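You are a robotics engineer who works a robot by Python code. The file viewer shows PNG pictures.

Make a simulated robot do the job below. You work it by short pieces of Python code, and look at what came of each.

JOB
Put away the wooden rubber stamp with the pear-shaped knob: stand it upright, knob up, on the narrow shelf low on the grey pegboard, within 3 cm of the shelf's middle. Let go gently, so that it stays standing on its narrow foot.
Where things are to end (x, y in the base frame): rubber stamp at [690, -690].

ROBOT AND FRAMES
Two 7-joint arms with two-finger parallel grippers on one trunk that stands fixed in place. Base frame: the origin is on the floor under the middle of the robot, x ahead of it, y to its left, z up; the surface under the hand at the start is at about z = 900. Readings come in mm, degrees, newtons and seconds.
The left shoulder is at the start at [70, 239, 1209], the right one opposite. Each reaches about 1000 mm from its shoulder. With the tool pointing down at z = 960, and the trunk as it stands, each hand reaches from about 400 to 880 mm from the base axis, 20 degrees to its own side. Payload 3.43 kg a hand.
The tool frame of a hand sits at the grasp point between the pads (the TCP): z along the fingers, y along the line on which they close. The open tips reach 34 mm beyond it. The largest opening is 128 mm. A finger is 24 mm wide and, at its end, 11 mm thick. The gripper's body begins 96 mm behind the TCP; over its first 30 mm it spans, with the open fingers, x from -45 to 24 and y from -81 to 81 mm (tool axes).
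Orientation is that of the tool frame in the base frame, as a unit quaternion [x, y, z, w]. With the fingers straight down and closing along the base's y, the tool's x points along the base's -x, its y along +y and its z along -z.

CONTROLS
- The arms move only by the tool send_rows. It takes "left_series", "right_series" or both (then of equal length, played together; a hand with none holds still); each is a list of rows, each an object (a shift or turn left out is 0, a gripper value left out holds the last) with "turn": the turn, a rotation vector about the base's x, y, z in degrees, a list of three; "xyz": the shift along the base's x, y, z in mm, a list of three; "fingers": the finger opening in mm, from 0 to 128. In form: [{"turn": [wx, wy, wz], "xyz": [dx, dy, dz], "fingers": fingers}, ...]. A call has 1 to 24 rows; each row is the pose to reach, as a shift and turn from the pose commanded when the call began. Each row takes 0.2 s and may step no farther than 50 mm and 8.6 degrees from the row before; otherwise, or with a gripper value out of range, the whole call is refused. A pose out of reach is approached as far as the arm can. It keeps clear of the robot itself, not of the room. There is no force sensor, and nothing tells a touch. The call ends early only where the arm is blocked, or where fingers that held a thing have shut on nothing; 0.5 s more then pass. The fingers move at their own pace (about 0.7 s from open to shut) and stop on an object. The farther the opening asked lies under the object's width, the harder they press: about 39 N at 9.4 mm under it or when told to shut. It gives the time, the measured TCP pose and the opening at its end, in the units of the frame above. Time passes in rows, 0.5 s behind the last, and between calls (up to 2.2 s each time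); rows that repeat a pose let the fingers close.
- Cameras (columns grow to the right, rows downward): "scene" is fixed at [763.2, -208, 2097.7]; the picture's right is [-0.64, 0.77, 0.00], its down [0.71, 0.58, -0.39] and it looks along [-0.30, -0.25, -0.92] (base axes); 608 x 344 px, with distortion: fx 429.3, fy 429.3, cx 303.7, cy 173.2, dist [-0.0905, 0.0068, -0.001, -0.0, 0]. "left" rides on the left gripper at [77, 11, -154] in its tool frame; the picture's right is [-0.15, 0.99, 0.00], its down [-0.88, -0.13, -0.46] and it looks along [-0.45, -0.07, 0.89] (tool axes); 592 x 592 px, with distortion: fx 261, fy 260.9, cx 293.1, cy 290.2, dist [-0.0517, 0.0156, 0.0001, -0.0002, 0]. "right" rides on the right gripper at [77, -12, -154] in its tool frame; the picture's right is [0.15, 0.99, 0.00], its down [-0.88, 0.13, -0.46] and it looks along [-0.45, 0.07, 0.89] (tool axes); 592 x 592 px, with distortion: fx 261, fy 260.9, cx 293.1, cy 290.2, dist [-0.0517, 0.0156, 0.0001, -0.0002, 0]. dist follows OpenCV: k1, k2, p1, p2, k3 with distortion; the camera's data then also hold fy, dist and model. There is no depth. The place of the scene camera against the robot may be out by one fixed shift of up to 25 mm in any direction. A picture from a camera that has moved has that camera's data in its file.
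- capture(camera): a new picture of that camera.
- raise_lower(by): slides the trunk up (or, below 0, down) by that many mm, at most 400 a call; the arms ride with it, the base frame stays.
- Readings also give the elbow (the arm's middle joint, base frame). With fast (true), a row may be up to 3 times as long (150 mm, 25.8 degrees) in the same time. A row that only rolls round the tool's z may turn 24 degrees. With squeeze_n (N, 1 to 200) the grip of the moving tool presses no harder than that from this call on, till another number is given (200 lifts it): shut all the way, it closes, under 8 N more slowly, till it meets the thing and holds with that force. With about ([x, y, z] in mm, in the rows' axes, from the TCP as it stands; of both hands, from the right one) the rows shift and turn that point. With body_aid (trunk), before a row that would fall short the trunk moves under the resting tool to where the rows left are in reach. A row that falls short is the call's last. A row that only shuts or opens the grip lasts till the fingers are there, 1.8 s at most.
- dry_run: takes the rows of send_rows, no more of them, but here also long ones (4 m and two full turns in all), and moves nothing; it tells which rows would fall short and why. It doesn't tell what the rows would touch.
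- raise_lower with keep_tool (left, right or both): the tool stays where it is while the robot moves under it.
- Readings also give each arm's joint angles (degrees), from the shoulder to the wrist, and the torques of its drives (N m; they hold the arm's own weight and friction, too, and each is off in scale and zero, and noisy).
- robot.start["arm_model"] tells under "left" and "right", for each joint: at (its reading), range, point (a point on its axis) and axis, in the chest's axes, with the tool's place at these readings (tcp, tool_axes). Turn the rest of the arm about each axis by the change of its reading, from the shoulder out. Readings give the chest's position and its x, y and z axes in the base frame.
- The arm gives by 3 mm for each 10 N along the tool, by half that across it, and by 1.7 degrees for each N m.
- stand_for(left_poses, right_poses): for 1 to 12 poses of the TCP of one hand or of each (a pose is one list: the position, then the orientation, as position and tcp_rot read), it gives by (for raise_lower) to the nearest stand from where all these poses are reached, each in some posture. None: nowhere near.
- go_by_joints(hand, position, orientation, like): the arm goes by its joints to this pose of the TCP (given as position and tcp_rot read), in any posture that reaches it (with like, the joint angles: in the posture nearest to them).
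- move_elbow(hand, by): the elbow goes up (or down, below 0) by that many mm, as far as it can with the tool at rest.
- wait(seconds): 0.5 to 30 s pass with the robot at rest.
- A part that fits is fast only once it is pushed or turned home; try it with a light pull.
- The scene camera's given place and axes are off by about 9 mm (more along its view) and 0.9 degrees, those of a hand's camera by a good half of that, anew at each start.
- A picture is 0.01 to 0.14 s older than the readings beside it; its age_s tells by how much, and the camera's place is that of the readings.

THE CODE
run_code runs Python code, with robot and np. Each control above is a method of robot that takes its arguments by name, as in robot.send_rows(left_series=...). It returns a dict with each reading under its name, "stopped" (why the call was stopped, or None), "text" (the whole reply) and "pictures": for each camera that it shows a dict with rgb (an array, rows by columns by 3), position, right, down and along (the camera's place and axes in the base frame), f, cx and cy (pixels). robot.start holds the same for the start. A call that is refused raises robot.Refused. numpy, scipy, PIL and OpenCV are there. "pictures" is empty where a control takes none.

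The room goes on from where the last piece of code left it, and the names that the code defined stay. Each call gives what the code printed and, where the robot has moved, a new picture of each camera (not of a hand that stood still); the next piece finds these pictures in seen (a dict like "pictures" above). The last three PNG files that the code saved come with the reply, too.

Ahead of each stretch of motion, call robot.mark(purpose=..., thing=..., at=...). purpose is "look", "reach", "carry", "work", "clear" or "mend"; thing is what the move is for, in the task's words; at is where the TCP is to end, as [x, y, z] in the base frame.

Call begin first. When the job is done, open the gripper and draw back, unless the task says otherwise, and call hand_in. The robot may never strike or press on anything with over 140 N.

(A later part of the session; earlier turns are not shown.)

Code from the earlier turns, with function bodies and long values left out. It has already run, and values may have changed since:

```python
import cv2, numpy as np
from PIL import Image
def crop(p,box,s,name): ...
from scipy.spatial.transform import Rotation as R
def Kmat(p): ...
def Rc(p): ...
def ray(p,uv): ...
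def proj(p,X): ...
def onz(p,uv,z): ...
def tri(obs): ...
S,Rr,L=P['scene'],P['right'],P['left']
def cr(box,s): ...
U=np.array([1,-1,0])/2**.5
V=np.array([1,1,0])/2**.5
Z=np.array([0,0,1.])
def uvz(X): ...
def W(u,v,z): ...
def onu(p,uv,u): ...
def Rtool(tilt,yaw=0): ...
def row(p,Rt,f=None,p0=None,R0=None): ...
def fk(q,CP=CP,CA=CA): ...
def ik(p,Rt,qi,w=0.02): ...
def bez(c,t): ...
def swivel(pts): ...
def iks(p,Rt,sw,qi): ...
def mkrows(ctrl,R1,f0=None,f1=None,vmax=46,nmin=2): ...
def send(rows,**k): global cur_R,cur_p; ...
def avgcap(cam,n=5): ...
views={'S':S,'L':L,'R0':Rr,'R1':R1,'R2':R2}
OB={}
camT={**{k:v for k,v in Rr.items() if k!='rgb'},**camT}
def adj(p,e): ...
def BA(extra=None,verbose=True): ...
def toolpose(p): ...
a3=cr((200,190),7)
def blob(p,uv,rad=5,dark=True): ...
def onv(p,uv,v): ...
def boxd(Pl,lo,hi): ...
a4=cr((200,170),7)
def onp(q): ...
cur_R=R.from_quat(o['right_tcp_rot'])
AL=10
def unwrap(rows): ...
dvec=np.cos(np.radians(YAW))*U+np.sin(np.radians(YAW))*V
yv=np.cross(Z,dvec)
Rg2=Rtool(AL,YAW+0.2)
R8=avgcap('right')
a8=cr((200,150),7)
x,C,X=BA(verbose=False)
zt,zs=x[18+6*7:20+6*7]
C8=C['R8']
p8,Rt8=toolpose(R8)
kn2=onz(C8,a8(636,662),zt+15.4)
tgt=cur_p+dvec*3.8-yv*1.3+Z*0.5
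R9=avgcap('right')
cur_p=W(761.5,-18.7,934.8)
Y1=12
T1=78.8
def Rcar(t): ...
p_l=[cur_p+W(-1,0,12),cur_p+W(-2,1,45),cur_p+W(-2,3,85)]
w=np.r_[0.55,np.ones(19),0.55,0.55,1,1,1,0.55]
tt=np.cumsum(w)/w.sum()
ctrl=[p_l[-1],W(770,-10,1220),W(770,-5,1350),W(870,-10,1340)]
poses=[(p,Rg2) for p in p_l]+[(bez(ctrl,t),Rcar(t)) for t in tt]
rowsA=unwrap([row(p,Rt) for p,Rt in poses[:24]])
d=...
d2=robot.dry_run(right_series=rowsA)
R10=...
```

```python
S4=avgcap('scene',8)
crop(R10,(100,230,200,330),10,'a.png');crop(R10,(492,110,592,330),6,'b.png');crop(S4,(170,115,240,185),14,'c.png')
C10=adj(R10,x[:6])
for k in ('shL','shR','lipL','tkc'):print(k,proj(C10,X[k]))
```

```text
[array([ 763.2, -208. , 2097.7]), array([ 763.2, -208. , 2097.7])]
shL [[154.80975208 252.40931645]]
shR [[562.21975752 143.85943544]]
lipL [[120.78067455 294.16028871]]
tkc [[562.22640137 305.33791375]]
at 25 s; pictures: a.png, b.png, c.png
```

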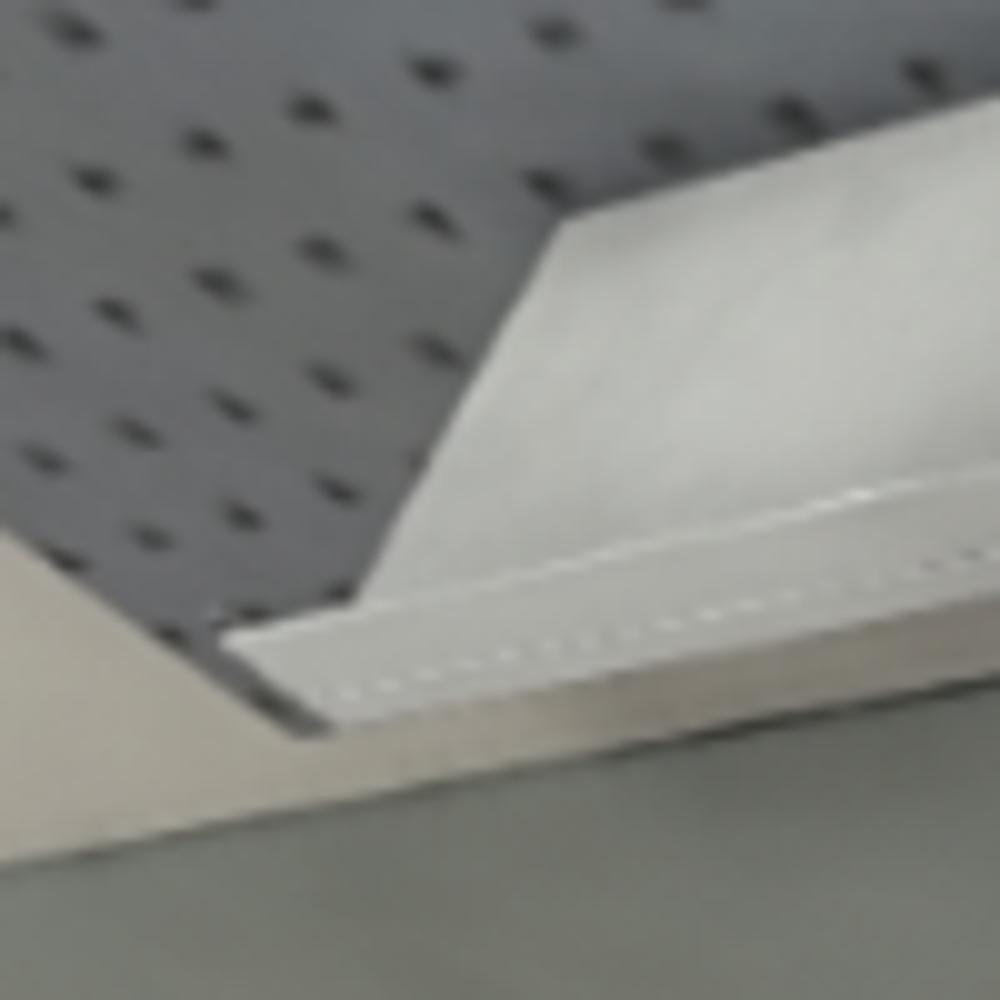

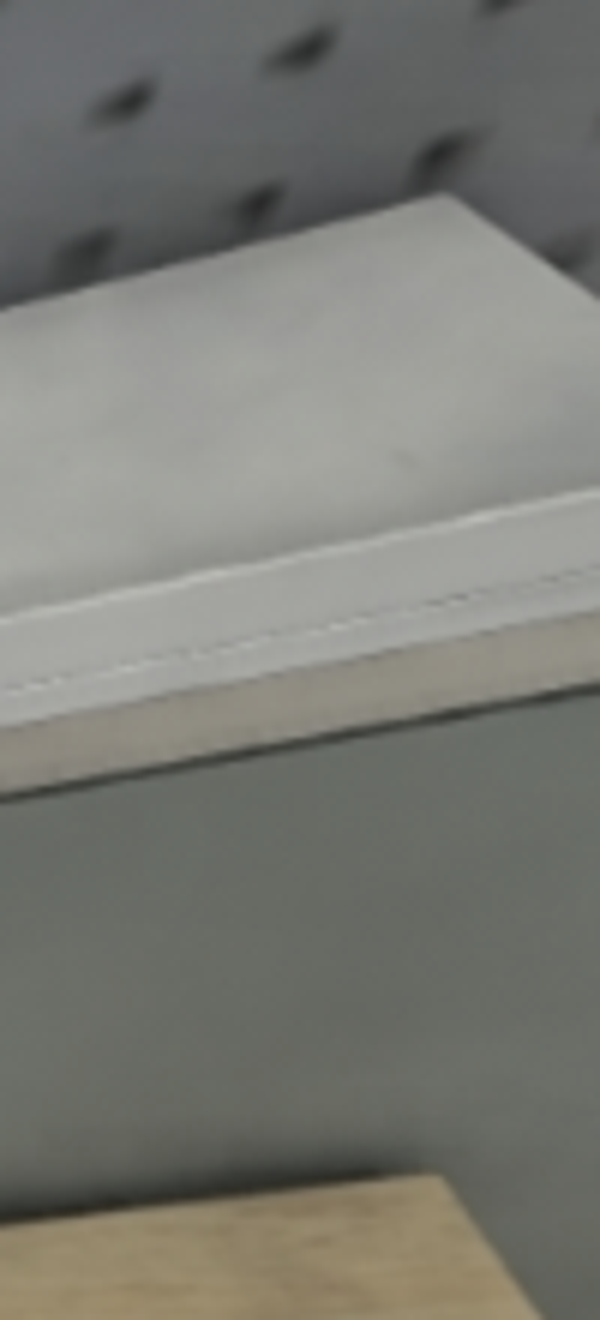

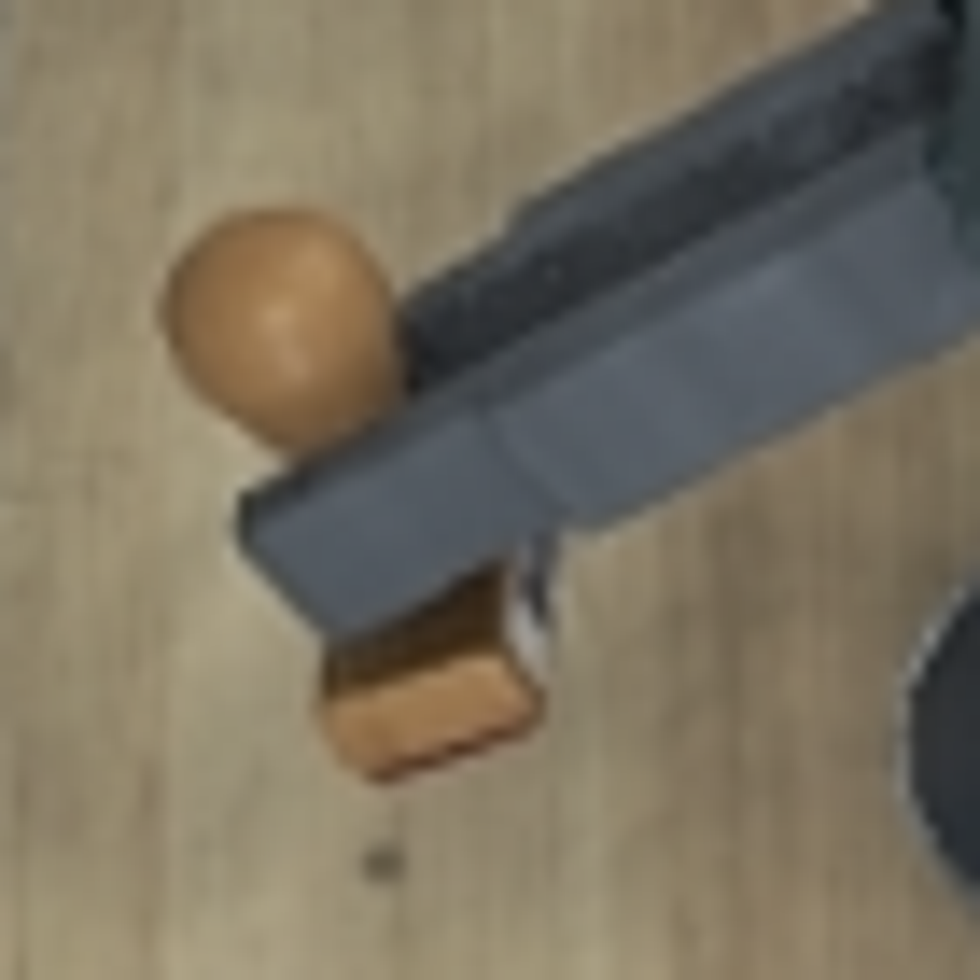

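```python
e1=cr((100,230),10);e2=cr((492,110),6);s4=cr((170,115),14)
views['R10']=R10
OB['shL']['R10']=e1(564,219);OB['lipL']['R10']=e1(216,639);OB['shR']['R10']=e2(446,192);OB['tkc']['R10']=e2(440,1175)
OB['shspot2']['R10']=a8(98,742)
x,C,X=BA(verbose=False);nv=len([v for v in views if v[0]=='R']);zt,zs=x[18+6*nv:20+6*nv]
for k in ('shL','shR','lipL','shspot2','tkc'):print(k,uvz(X[k]).round(1),{v:(proj(C[v],X[k])[0]-uv).round(1).tolist() for v,uv in OB[k].items()})
def tool_of(Cc):
    ct=adj(camT,x[:6]);Rt=R.from_matrix(Rc(Cc).T@Rc(ct));return Cc['position']-Rt.apply(ct['position']),Rt
C9=adj(R9,x[:6]);p9,Rt9=tool_of(C9)
k9=onz(C9,a8(657,630),zt+15.4);print('knob in tool (lying)',Rt9.inv().apply(k9-p9))
ra=onz(C9,a8(468,1200),zt+26.5);rb=onz(C9,a8(714,1231),zt+26.5);print('rubber edge',Rt9.inv().apply(ra-p9),Rt9.inv().apply(rb-p9))
p10,Rt10=tool_of(C['R10']);Sc=adj(S4,x[6:12])
k10,er=tri([(Sc,s4(282,320)),(C['R10'],a8(657,630))]);print('knob in tool (now)',Rt10.inv().apply(k10-p10),er)
# overlay of a model: stamp frame, z up, y long
def stamp_pts():
    return np.array([[sx*13.6,sy*30,h] for h in (2.2,15.8) for sx in(-1,1) for sy in (-1,1)]+[[sx*12,sy*28.6,0] for sx in(-1,1) for sy in (-1,1)]+[[0,0,61.3],[0,0,78]])
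Rst=Rcar(1).inv()*R.from_matrix(np.array([R.from_rotvec([0,0,np.radians(Y1)]).apply(a) for a in (U,V,Z)]).T)
kt=Rt10.inv().apply(k10-p10)
Pt=kt+Rst.apply(stamp_pts()-[0,0,61.3])
def over(p,Cc,Pw,box,sc,name):
    im=cv2.resize(p['rgb'][box[1]:box[3],box[0]:box[2]],None,fx=sc,fy=sc,interpolation=cv2.INTER_CUBIC)
    for q in proj(Cc,Pw):cv2.circle(im,(int((q[0]-box[0]+.5)*sc),int((q[1]-box[1]+.5)*sc)),3,(0,255,0),-1)
    Image.fromarray(im).save(name)
over(S4,Sc,p10+Rt10.apply(Pt),(170,115,240,185),14,'a.png')
ln=kt+Rst.apply(np.array([[-12,y,0] for y in (-8,0,8)])-[0,0,61.3])
over(R10,C['R10'],p10+Rt10.apply(np.vstack([Pt,ln])),(220,200,360,340),8,'b.png')
```

```text
rms 0.64
[[ 4.39  1.16  9.66 -0.67 -0.16  0.08]
 [18.87 -1.73 14.06  0.68  0.15 -0.3 ]
 [ 0.84  3.43  1.5   0.5  -0.09  0.03]
 [ 0.09  0.51 -0.27  0.05  0.04  0.01]
 [ 0.37 -0.43 -1.14 -0.06 -0.   -0.01]
 [ 0.24 -0.26 -0.01 -0.02 -0.05  0.03]
 [-0.13  0.13 -0.28 -0.01 -0.02 -0.  ]
 [-0.75 -0.43  0.52 -0.04  0.02 -0.21]
 [ 0.36 -0.04  0.52  0.02 -0.07  0.05]
 [-0.51  0.73 -0.63  0.03  0.05  0.01]
 [-0.13  0.05  0.71 -0.01  0.06  0.05]]
zt zs tx tz [ 898.6 1257.4   11.4   31.5] [1.1 1.1 0.7 1.2] dz 358.8 0.83
shL [1021.8  270.1 1257.3] {'S': [-0.0, -0.2], 'R1': [0.2, -0.2], 'R5': [-0.1, 0.1], 'R10': [-0.2, -0.1]}
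shR [1022.3 -267.3 1257.5] {'S': [-0.1, -0.2], 'R0': [0.0, 0.3], 'R1': [-0.1, -0.3], 'R10': [-0.1, 0.1]}
lipL [ 926.1  271.  1270.9] {'S': [-0.0, 0.0], 'R1': [0.1, -0.3], 'R5': [0.2, 0.0], 'R10': [0.3, -0.4]}
shspot2 [ 972.5  140.5 1257.5] {'S': [0.2, 0.2], 'R5': [-0.7, 0.0], 'R1': [0.3, 1.0], 'R10': [-0.0, 0.8]}
tkc [1037.4 -397.   898.6] {'R0': [-0.3, -0.6], 'R1': [-0.1, 0.1], 'R5': [0.5, -0.3], 'R10': [-0.0, -0.2]}
knob in tool (lying) [27.95233716  0.30502856 16.35252337]
rubber edge [-35.34006528 -10.29701298  15.92972742] [-35.39542962  15.95069449  15.94122723]
knob in tool (now) [26.86576091 -0.15928911 15.51199536] [array([-0.5, -0.5]), array([-0.9,  1.9])]
at 25 s; pictures: a.png, b.png
```

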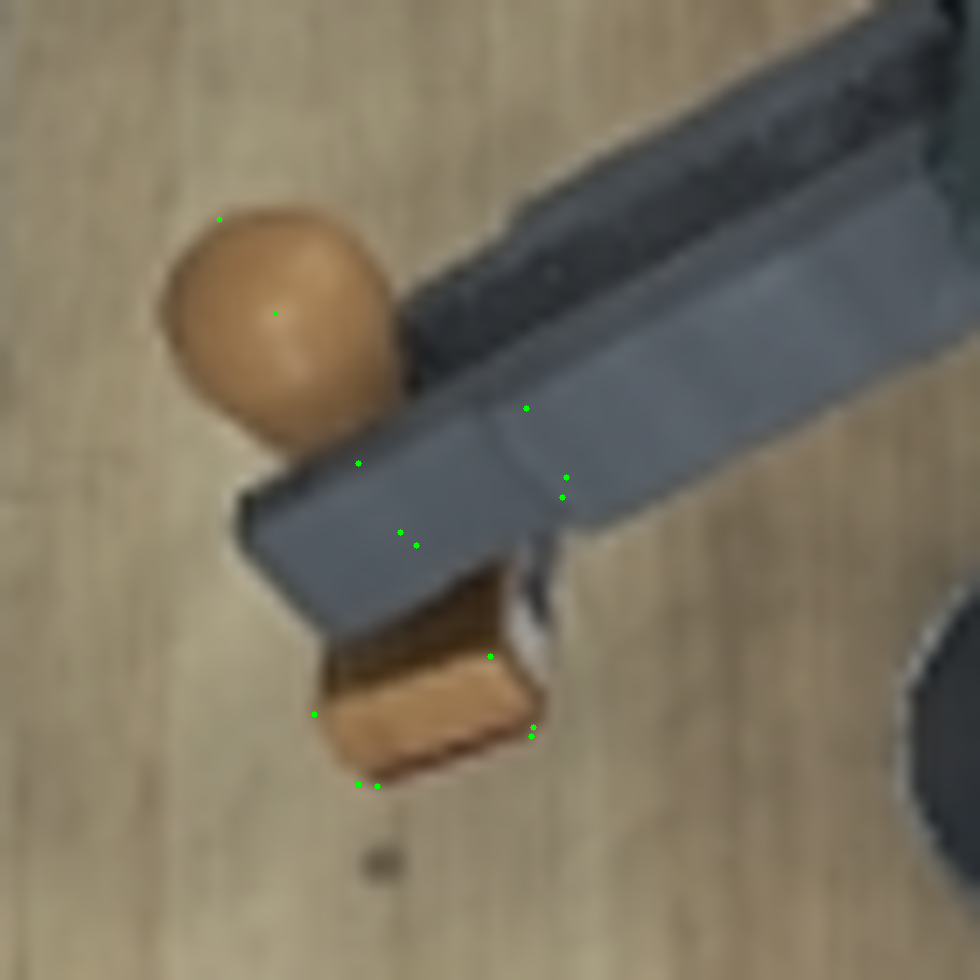

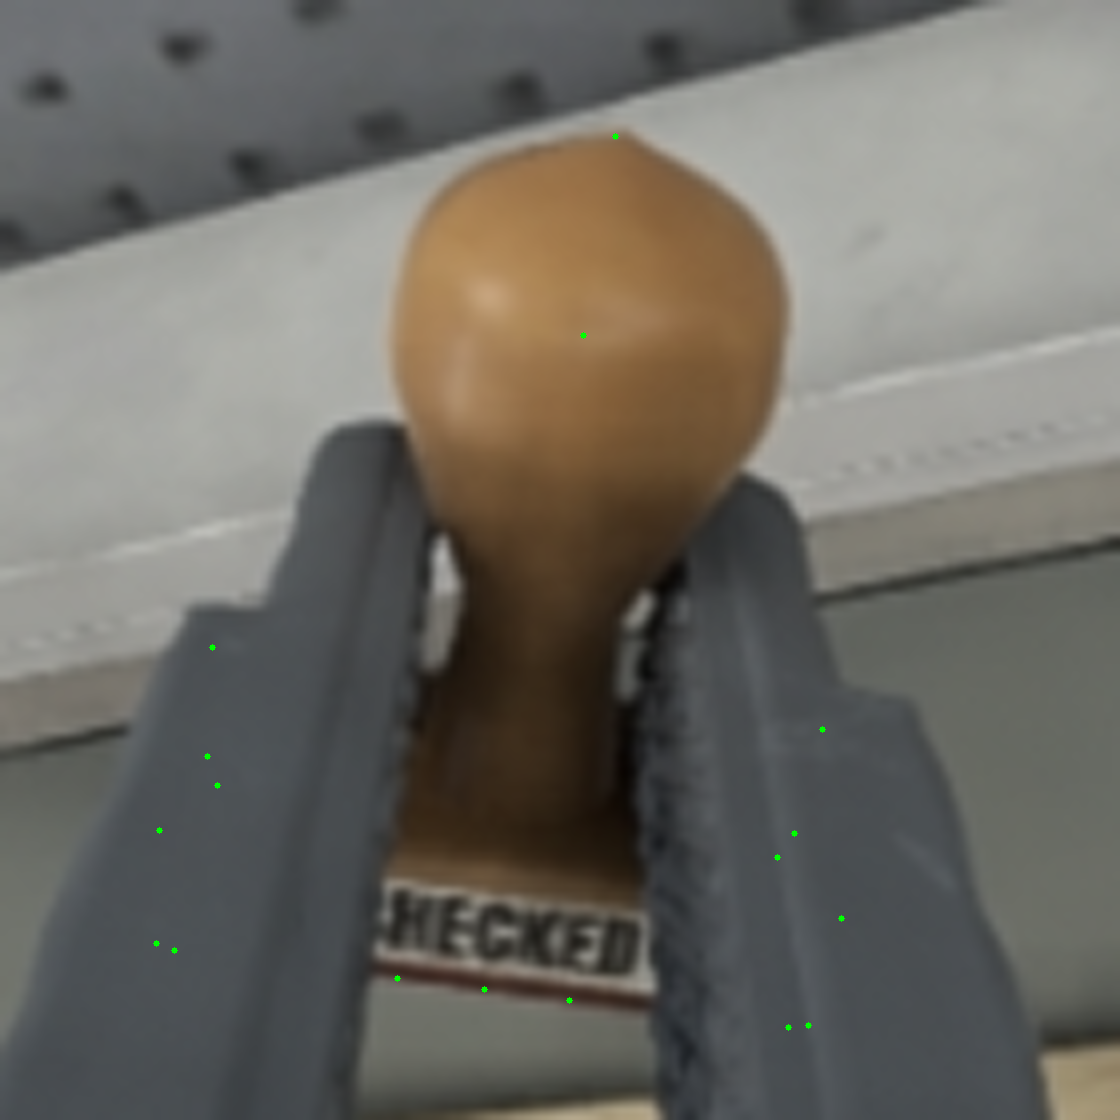

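```python
Rf=Rcar(1)
pp=[W(833,-8,1335),W(843,-7,1337),W(856,-6,1338),W(872,-5,1338),W(893,-4.5,1337),W(917,-4,1334),W(938,-3.6,1329),W(951,-3.6,1320),W(955,-3.6,1310),W(955,-3.6,1304),W(955,-3.6,1301)]
rr=[Rcar(t) for t in tt[21:]]+[Rf]*6
rows=[row(p,Rt) for p,Rt in zip(pp,rr)]
for p,Rt in zip(pp,rr):
    q=uvz(p+Rt.apply(Pt[:12]));print(q[:,0].min().round(),q[:,0].max().round(),q[:,2].min().round())
d=robot.dry_run(right_series=rows+[row(W(955,-3.6,1290),Rf),row(W(850,-25,1320),Rf)]);print(d['text'])
if 'every row' in d['text']:
    o=send(rows)
    R11=avgcap('right');S5=avgcap('scene',8);print(uvz(toolpose(R11)[0]),(toolpose(R11)[1]*cur_R.inv()).as_rotvec(degrees=True))
    crop(R11,(200,150,390,340),7,'a.png');crop(S5,(115,130,185,200),14,'b.png')
```

```text
830.0 862.0 1283.0
840.0 876.0 1288.0
854.0 892.0 1293.0
871.0 910.0 1297.0
893.0 932.0 1299.0
917.0 956.0 1296.0
938.0 977.0 1291.0
951.0 990.0 1282.0
955.0 994.0 1272.0
955.0 994.0 1266.0
955.0 994.0 1263.0
every row is in reach
time_s: 28.7
left_position: [522.0, -21.4, 1491.4]
left_tcp_rot: [0.001, 1.0, 0.0, -0.002]
left_grip_width: 127.8
left_joint angles: [147.4, -2.6, -112.8, 45.0, -32.2, 114.9, -131.1]
left_joint torques: [20.35, 7.09, 2.4, -4.51, 0.04, -0.38, 0.04]
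left_elbow: [311.2, 188.9, 1561.7]
right_position: [669.9, -679.3, 1302.7]
right_tcp_rot: [0.741, -0.219, 0.609, 0.179]
right_grip_width: 19.8
right_joint angles: [123.2, -6.0, 105.8, 104.1, 148.3, 54.3, -103.6]
right_joint torques: [24.0, -4.95, -8.37, -4.93, 0.77, 0.38, -0.08]
right_elbow: [432.8, -227.8, 1438.2]
right joints allow a turn about the tool's z of: [330.0, -130.0]
trunk travel left (down, up): [-689.0, 251.0]
chest position: [4.8, -2.8, 1209.4]
chest axes: [[1.0, 0.0, -0.0039], [0.0, 1.0, 0.0012], [0.0039, -0.0012, 1.0]]
stopped None cmd [ 955.    -3.6 1301. ] meas [ 954.    -6.6 1302.7] rot err [ 0.07 -0.05  0.14]
[array([ 561.7, -594.2, 1408.2]), array([ 561.7, -594.2, 1408.2])]
[array([ 763.2, -208. , 2097.7]), array([ 763.2, -208. , 2097.7])]
[ 952.97813047   -5.84759646 1302.84807674] [ 0.05868085 -0.09551355  0.15693253]
at 29 s; pictures: scene, right, a.png, b.png
```

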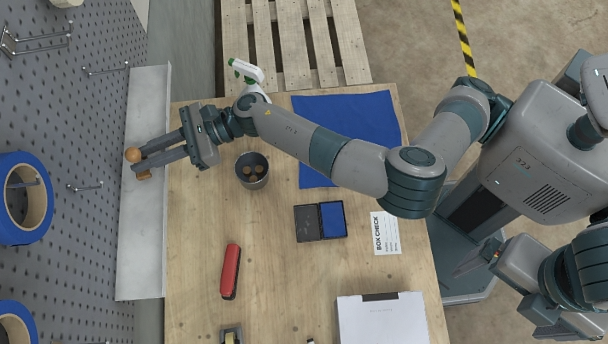

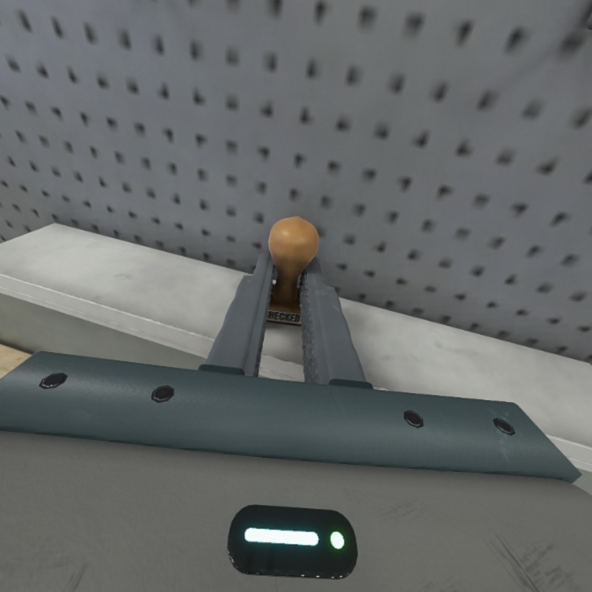

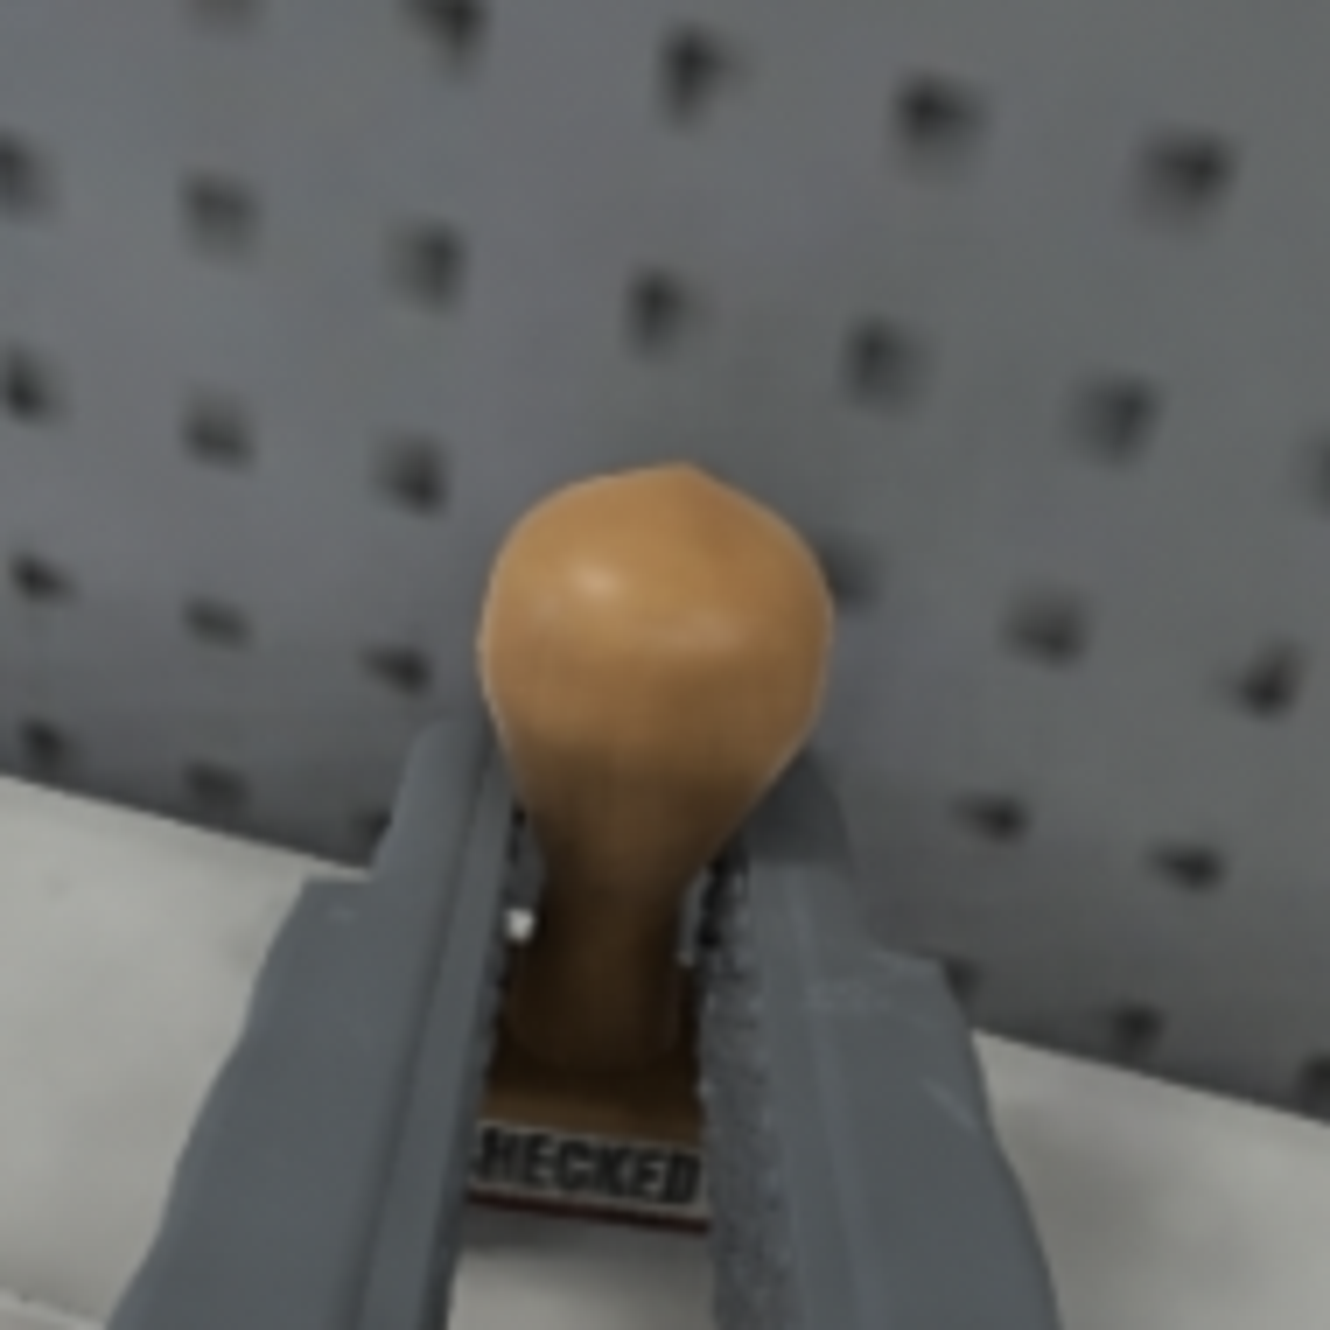

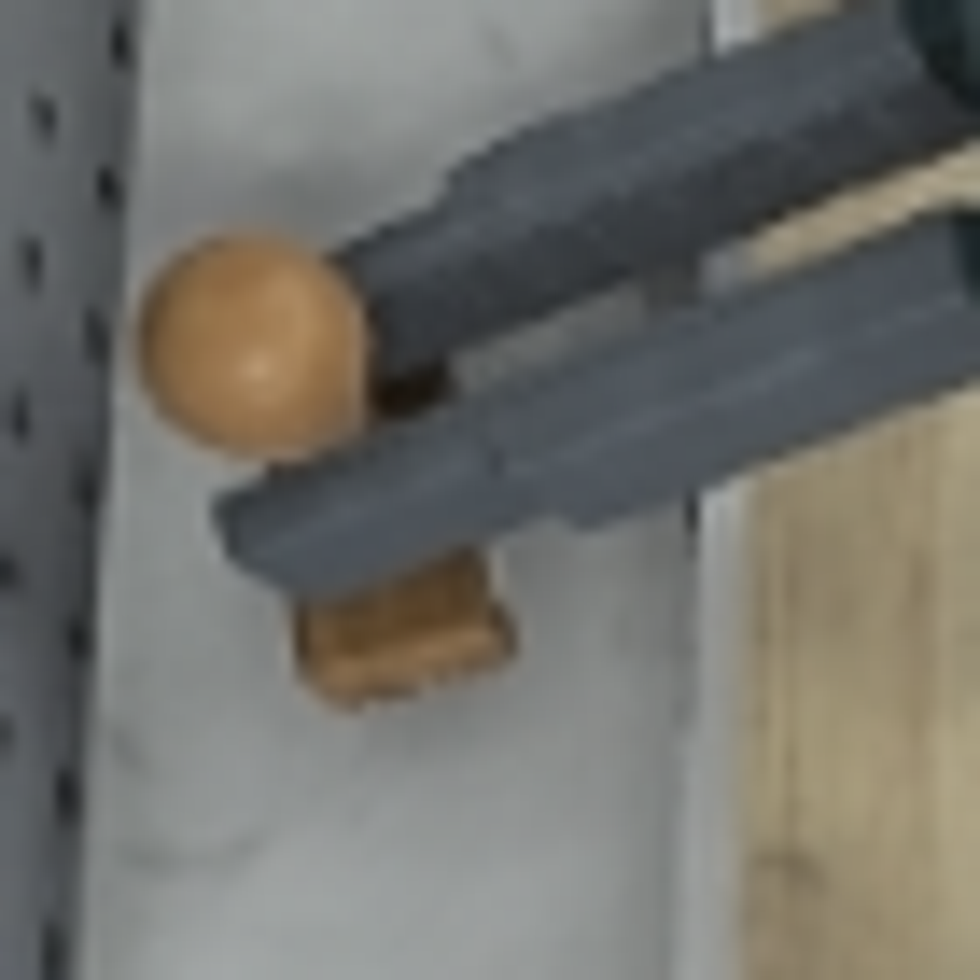

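```python
C11=adj(R11,x[:6]);print('back edge',[uvz(onu(C11,a8(*q),1022)).round(1) for q in [(0,774),(360,866),(980,1031),(1329,1124)]])
rows=[row(cur_p+W(du,dv,dz),Rf) for du,dv,dz in [(1,1.5,-3),(1,2,-5.5),(1,2,-7.3),(1,2,-8.6)]]
o=send(rows)
R12=avgcap('right');S6=avgcap('scene',8);print(uvz(toolpose(R12)[0]),(toolpose(R12)[1]*cur_R.inv()).as_rotvec(degrees=True))
crop(R12,(200,150,390,340),7,'a.png');crop(S6,(115,130,185,200),14,'b.png')
```

```text
back edge [array([1022. ,   95.6, 1257.4]), array([1022. ,   41.8, 1257.8]), array([1022. ,  -44.9, 1257.5]), array([1022. ,  -91.5, 1257.4])]
time_s: 29.8
left_position: [522.0, -22.5, 1490.4]
left_tcp_rot: [0.001, 1.0, 0.0, -0.002]
left_grip_width: 127.8
left_joint angles: [147.4, -2.6, -112.8, 45.0, -32.2, 114.9, -131.1]
left_joint torques: [19.94, 6.62, 2.14, -4.48, 0.02, -0.36, 0.04]
left_elbow: [311.2, 188.9, 1561.7]
right_position: [673.1, -677.1, 1294.5]
right_tcp_rot: [0.739, -0.218, 0.611, 0.18]
right_grip_width: 19.8
right_joint angles: [121.8, -6.0, 105.9, 104.0, 150.0, 54.6, -103.9]
right_joint torques: [21.3, -3.01, -6.58, -3.8, 0.04, 0.34, -0.07]
right_elbow: [442.1, -225.2, 1428.9]
right joints allow a turn about the tool's z of: [330.0, -130.0]
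trunk travel left (down, up): [-689.0, 251.0]
chest position: [4.3, -2.3, 1209.5]
chest axes: [[1.0, 0.0, -0.0036], [0.0, 1.0, 0.0008], [0.0036, -0.0008, 1.0]]
stopped None cmd [ 956.    -1.6 1292.4] meas [ 954.7   -2.8 1294.5] rot err [-0.18 -0.31  0.15]
[array([ 566.2, -594.6, 1398.8]), array([ 566.2, -594.6, 1398.8])]
[array([ 763.2, -208. , 2097.7]), array([ 763.2, -208. , 2097.7])]
[ 956.94117447   -3.31274145 1294.03369417] [-0.17581932 -0.2234363   0.06156958]
at 30 s; pictures: scene, right, a.png, b.png
```

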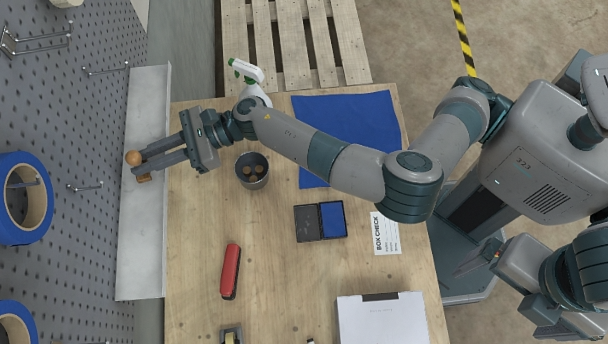

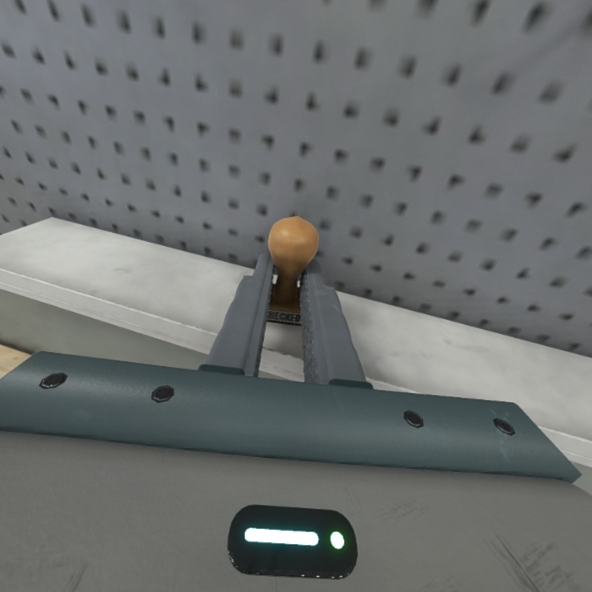

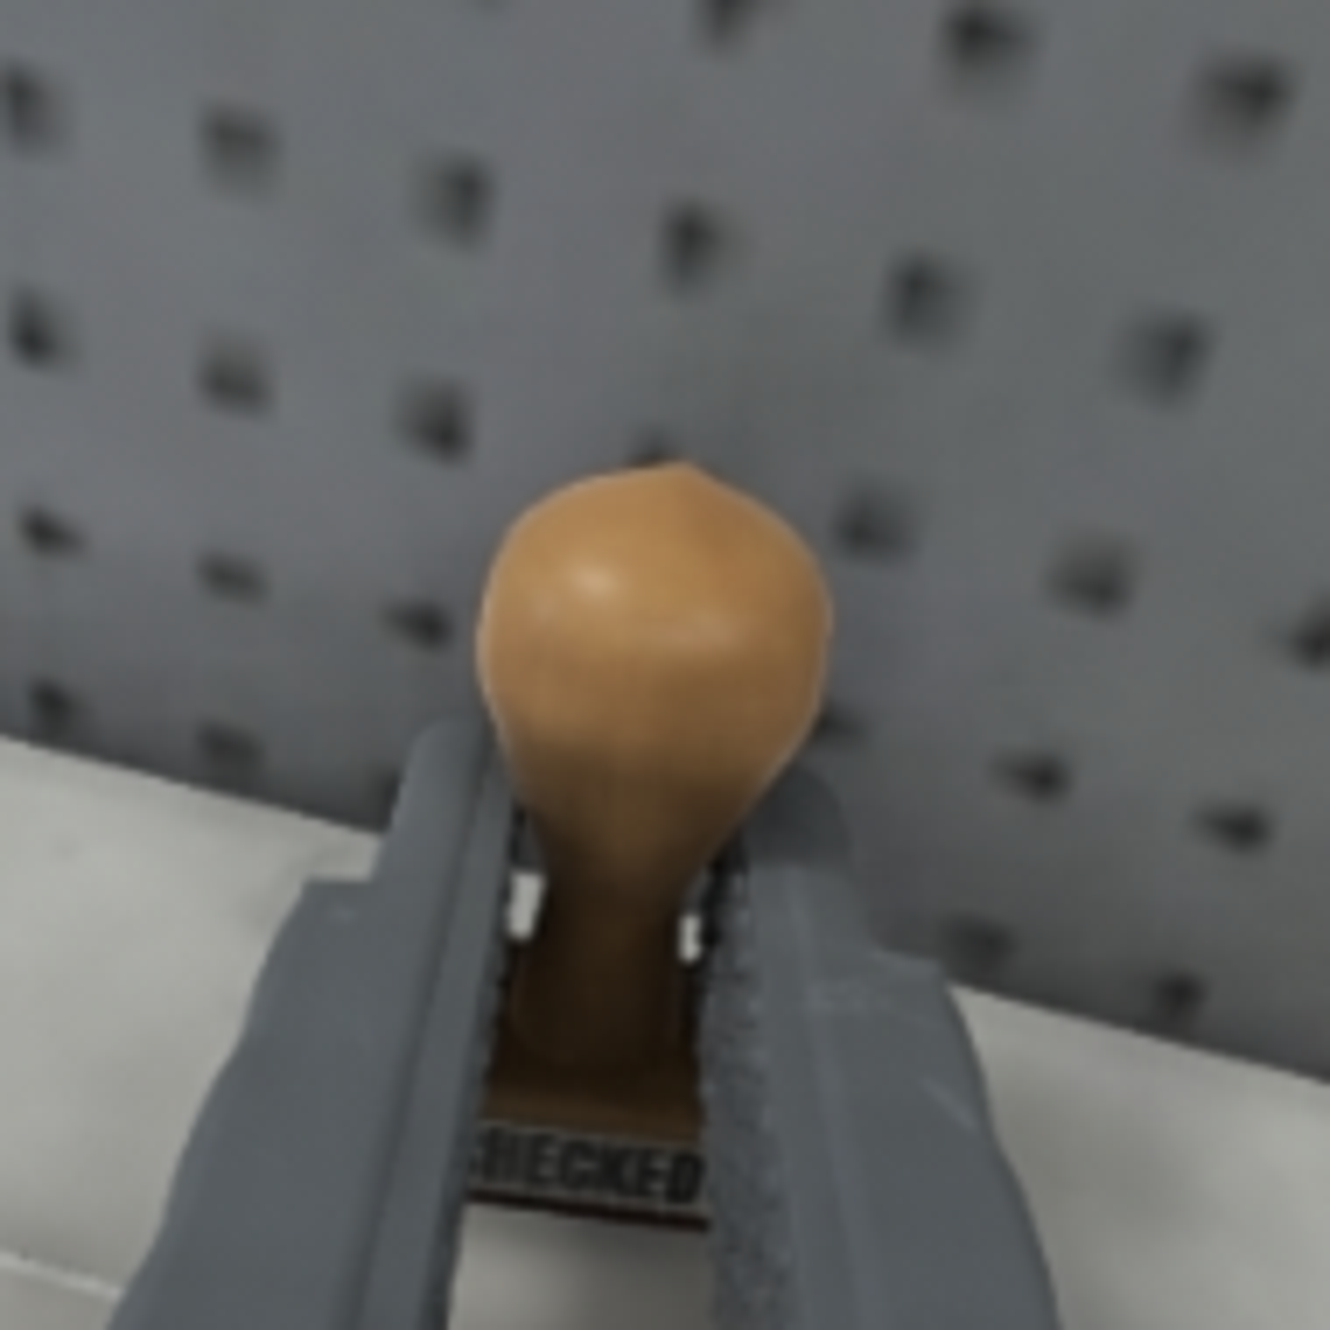

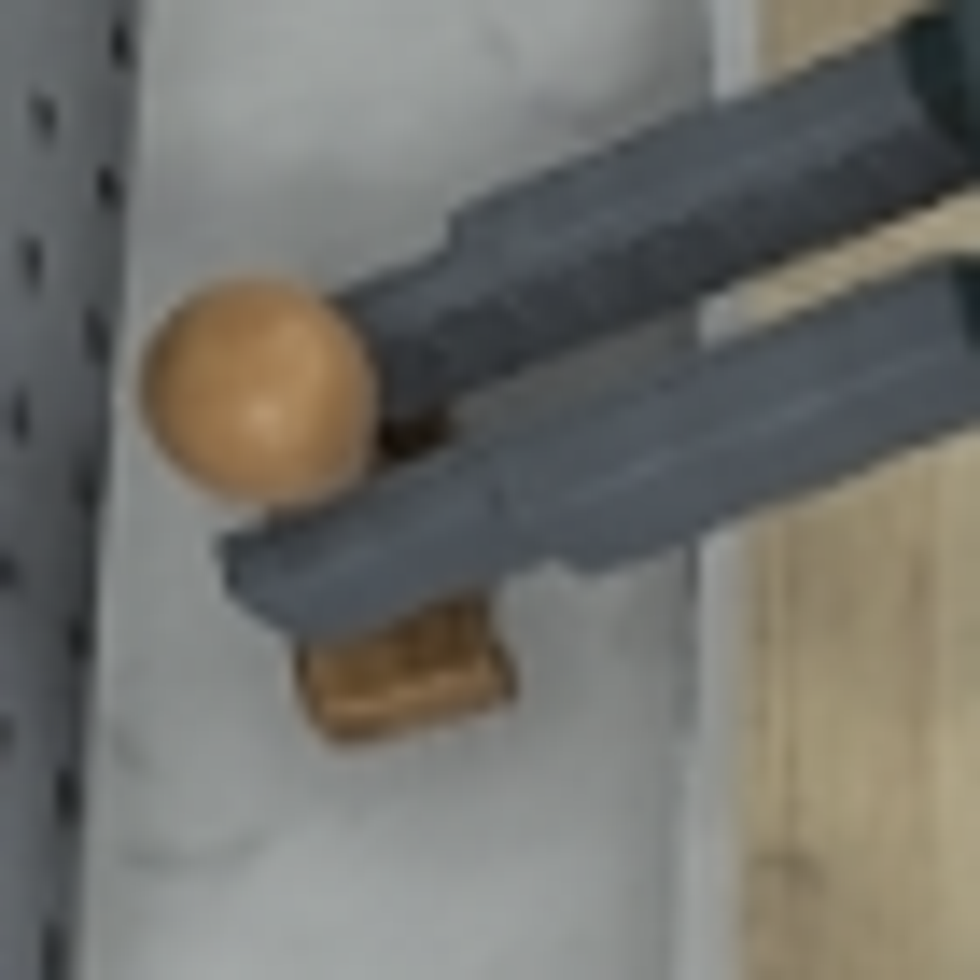

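```python
zt3=Rf.as_matrix()[:,2]
rows=[{'fingers':24.},{'fingers':40.}]+[row(cur_p-zt3*b+Z*h,Rf,f) for b,h,f in [(8,2,54),(30,4,66),(65,8,76),(100,14,80),(120,18,80)]]
d=robot.dry_run(right_series=rows);print(d['text'])
if 'every row' in d['text']:
    robot.mark(purpose='clear',thing='wooden rubber stamp',at=[float(v) for v in (cur_p-zt3*120+Z*18).round()])
    o=send(rows)
    R13=avgcap('right');S7=avgcap('scene',8)
    crop(R13,(200,190,390,380),7,'a.png');crop(S7,(115,130,185,200),14,'b.png')
    dd=np.abs(S7['rgb'].astype(int)-S['rgb']).sum(2).clip(0,255).astype(np.uint8);Image.fromarray(dd).resize((1216,688)).save('c.png')
```

```text
every row is in reach
time_s: 32.3
left_position: [523.0, -22.3, 1490.9]
left_tcp_rot: [0.001, 1.0, 0.0, -0.002]
left_grip_width: 127.8
left_joint angles: [147.3, -2.8, -112.8, 44.7, -32.3, 115.1, -131.2]
left_joint torques: [20.13, 7.58, 2.45, -4.08, 0.03, -0.42, 0.11]
left_elbow: [311.8, 189.0, 1558.8]
right_position: [575.4, -612.6, 1332.9]
right_tcp_rot: [0.741, -0.219, 0.609, 0.179]
right_grip_width: 80.7
right_joint angles: [131.1, -14.3, 102.4, 123.1, 143.2, 62.9, -107.4]
right_joint torques: [20.34, -3.15, -7.41, -4.79, 0.71, 0.51, -0.06]
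right_elbow: [392.6, -164.8, 1479.4]
right joints allow a turn about the tool's z of: [330.0, -130.0]
trunk travel left (down, up): [-689.0, 251.0]
chest position: [4.6, -1.3, 1207.9]
chest axes: [[1.0, 0.0, -0.0038], [0.0, 1.0, 0.001], [0.0038, -0.001, 1.0]]
stopped None cmd [ 840.9  -26.1 1333.7] meas [ 840.   -26.3 1332.9] rot err [ 0.07 -0.05  0.14]
[array([ 468.5, -530.6, 1437.6]), array([ 468.5, -530.6, 1437.6])]
[array([ 763.2, -208. , 2097.7]), array([ 763.2, -208. , 2097.7])]
at 32 s; pictures: scene, right, a.png, b.png, c.png
```

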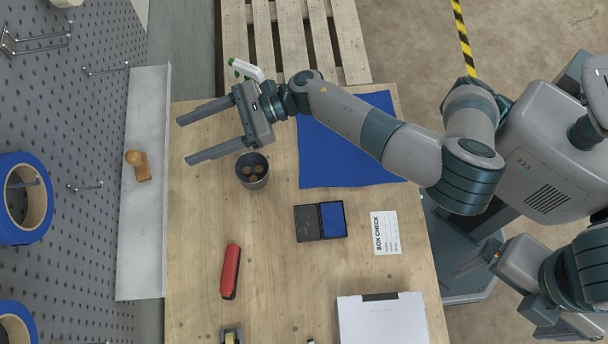

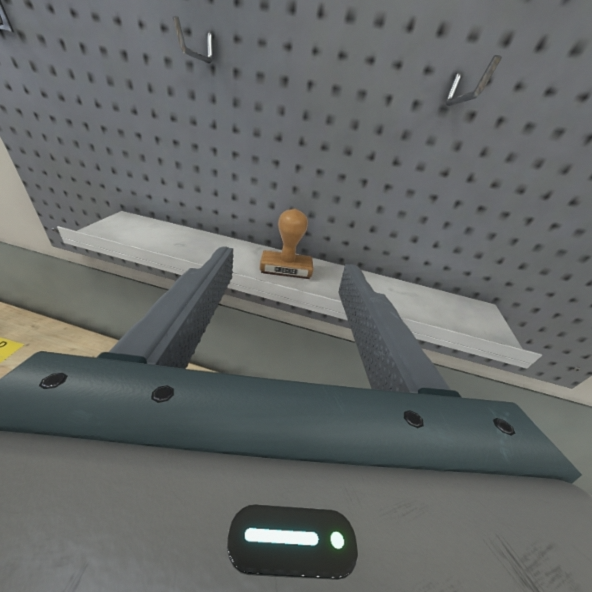

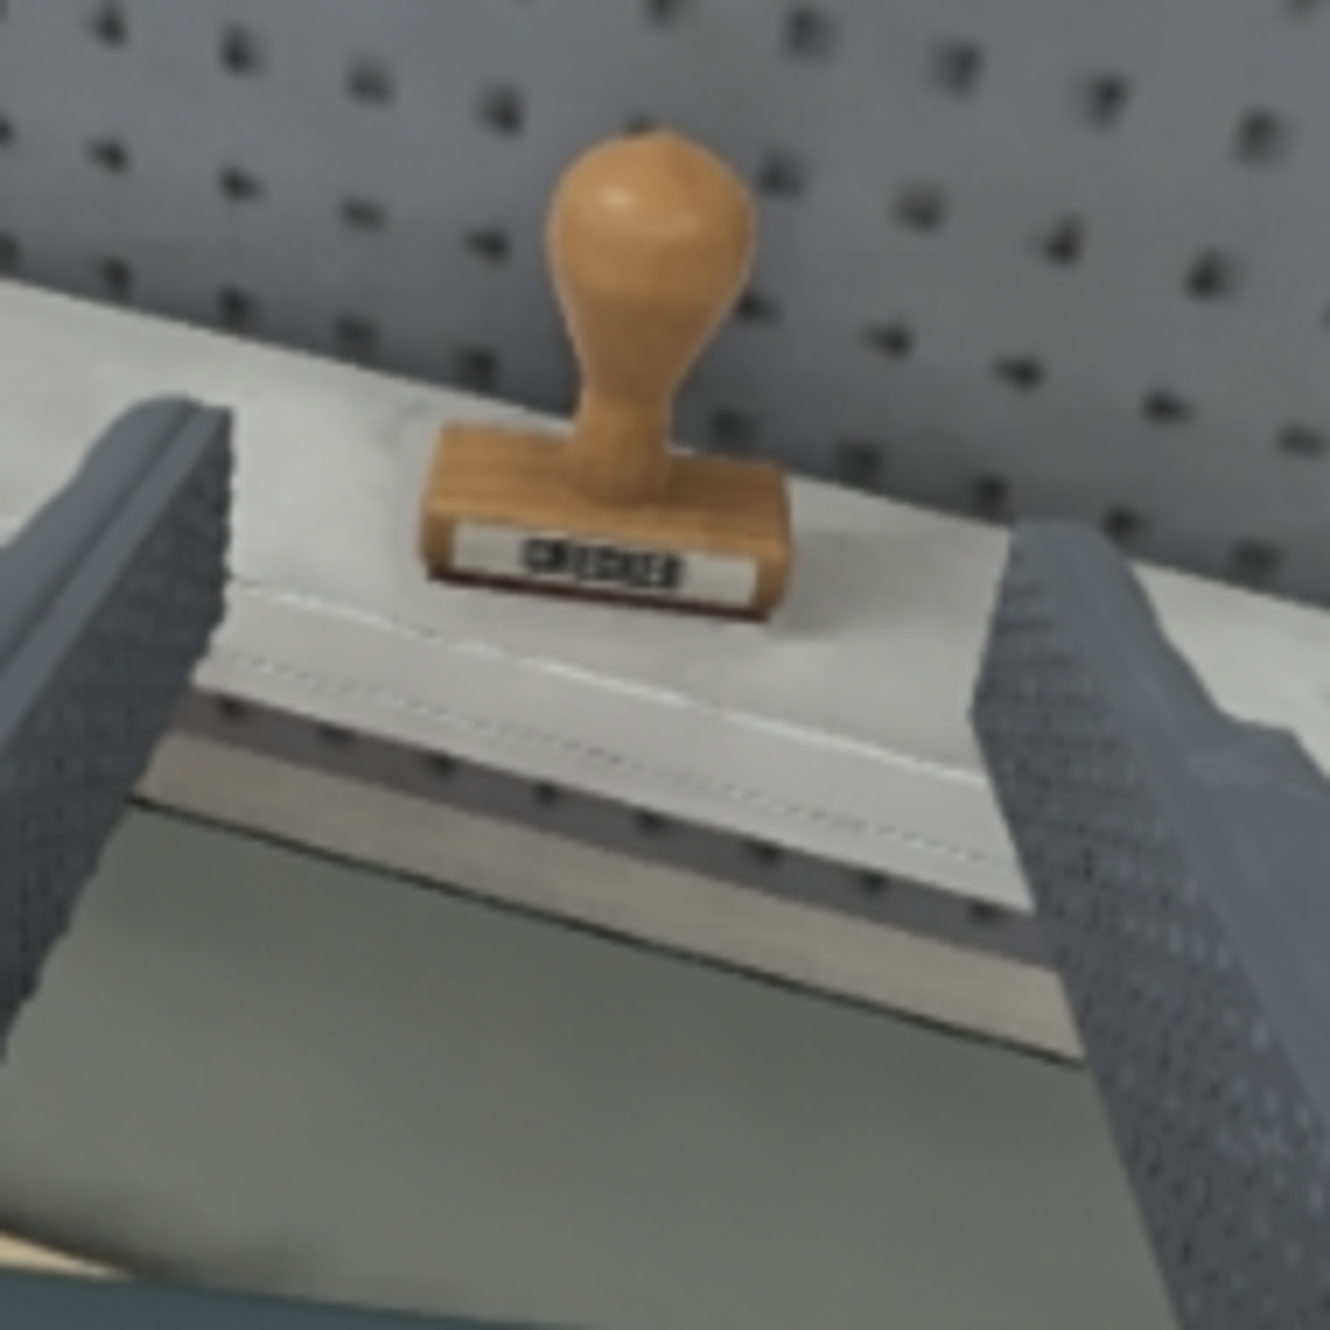

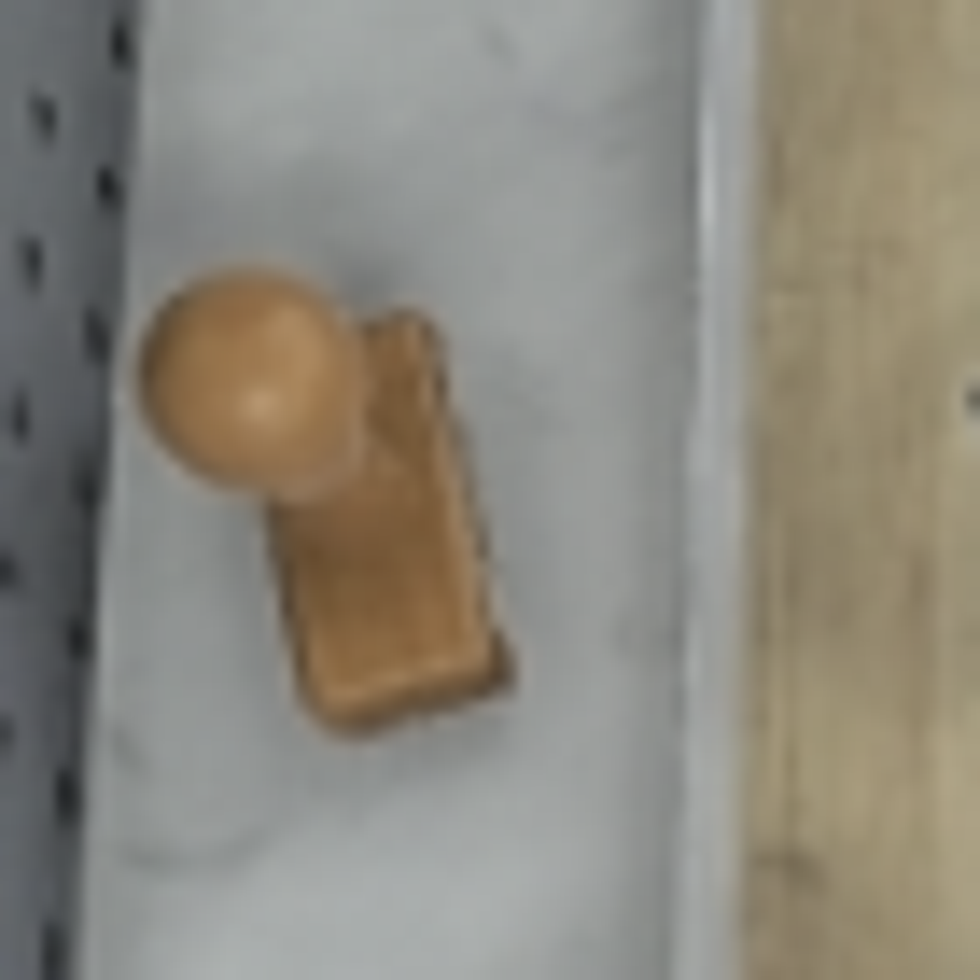

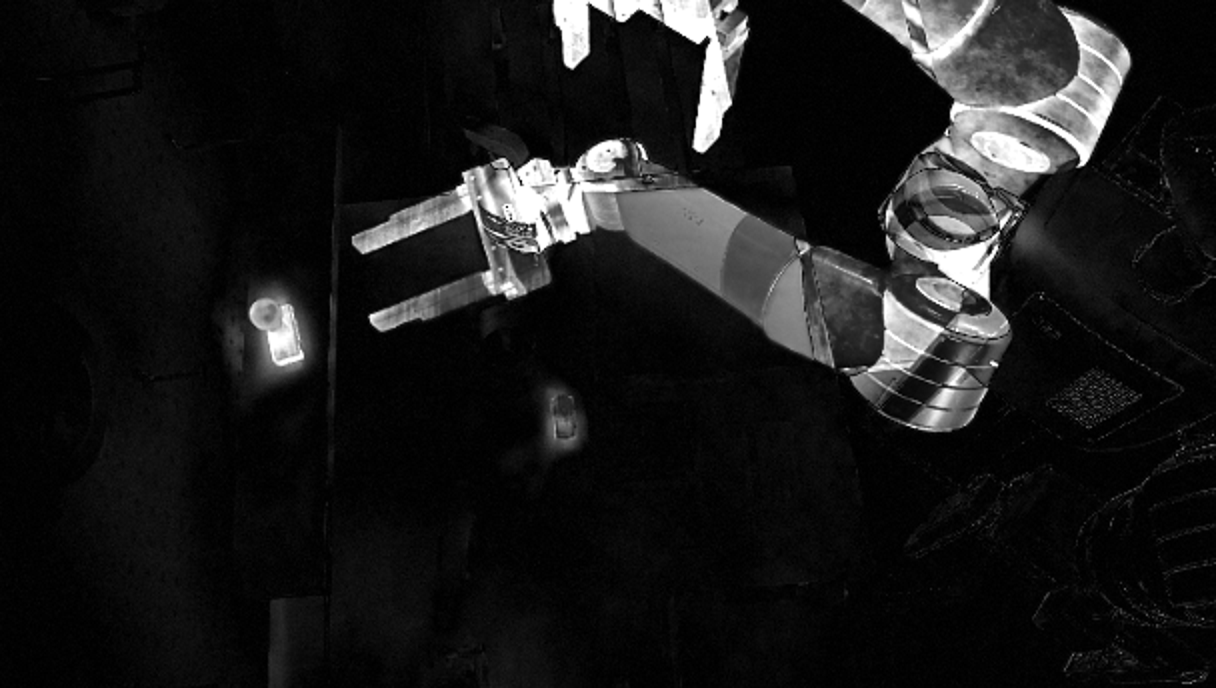

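```python
s7=cr((115,130),14)
k,er=tri([(adj(S7,x[6:12]),s7(254,378)),(adj(R13,x[:6]),a3(653,232))])
mid=np.mean([X[n] for n in ('shL','shR','lipL','lipR')],0)
print(k,er,'knob above shelf',k[2]-zs,'from target',np.linalg.norm(k[:2]-[690,-690]),'from shelf middle',np.linalg.norm(k[:2]-mid[:2]))
```

```text
[ 690.1 -690.  1318.4] [array([-0.1, -0.2]), array([-0.3,  0.1])] knob above shelf 60.97732446317741 from target 0.10000000000002274 from shelf middle 2.3618888529457696
at 32 s; pictures: none, as the robot has not moved
```

Request:
hand_in()

```text
Handed in.
```

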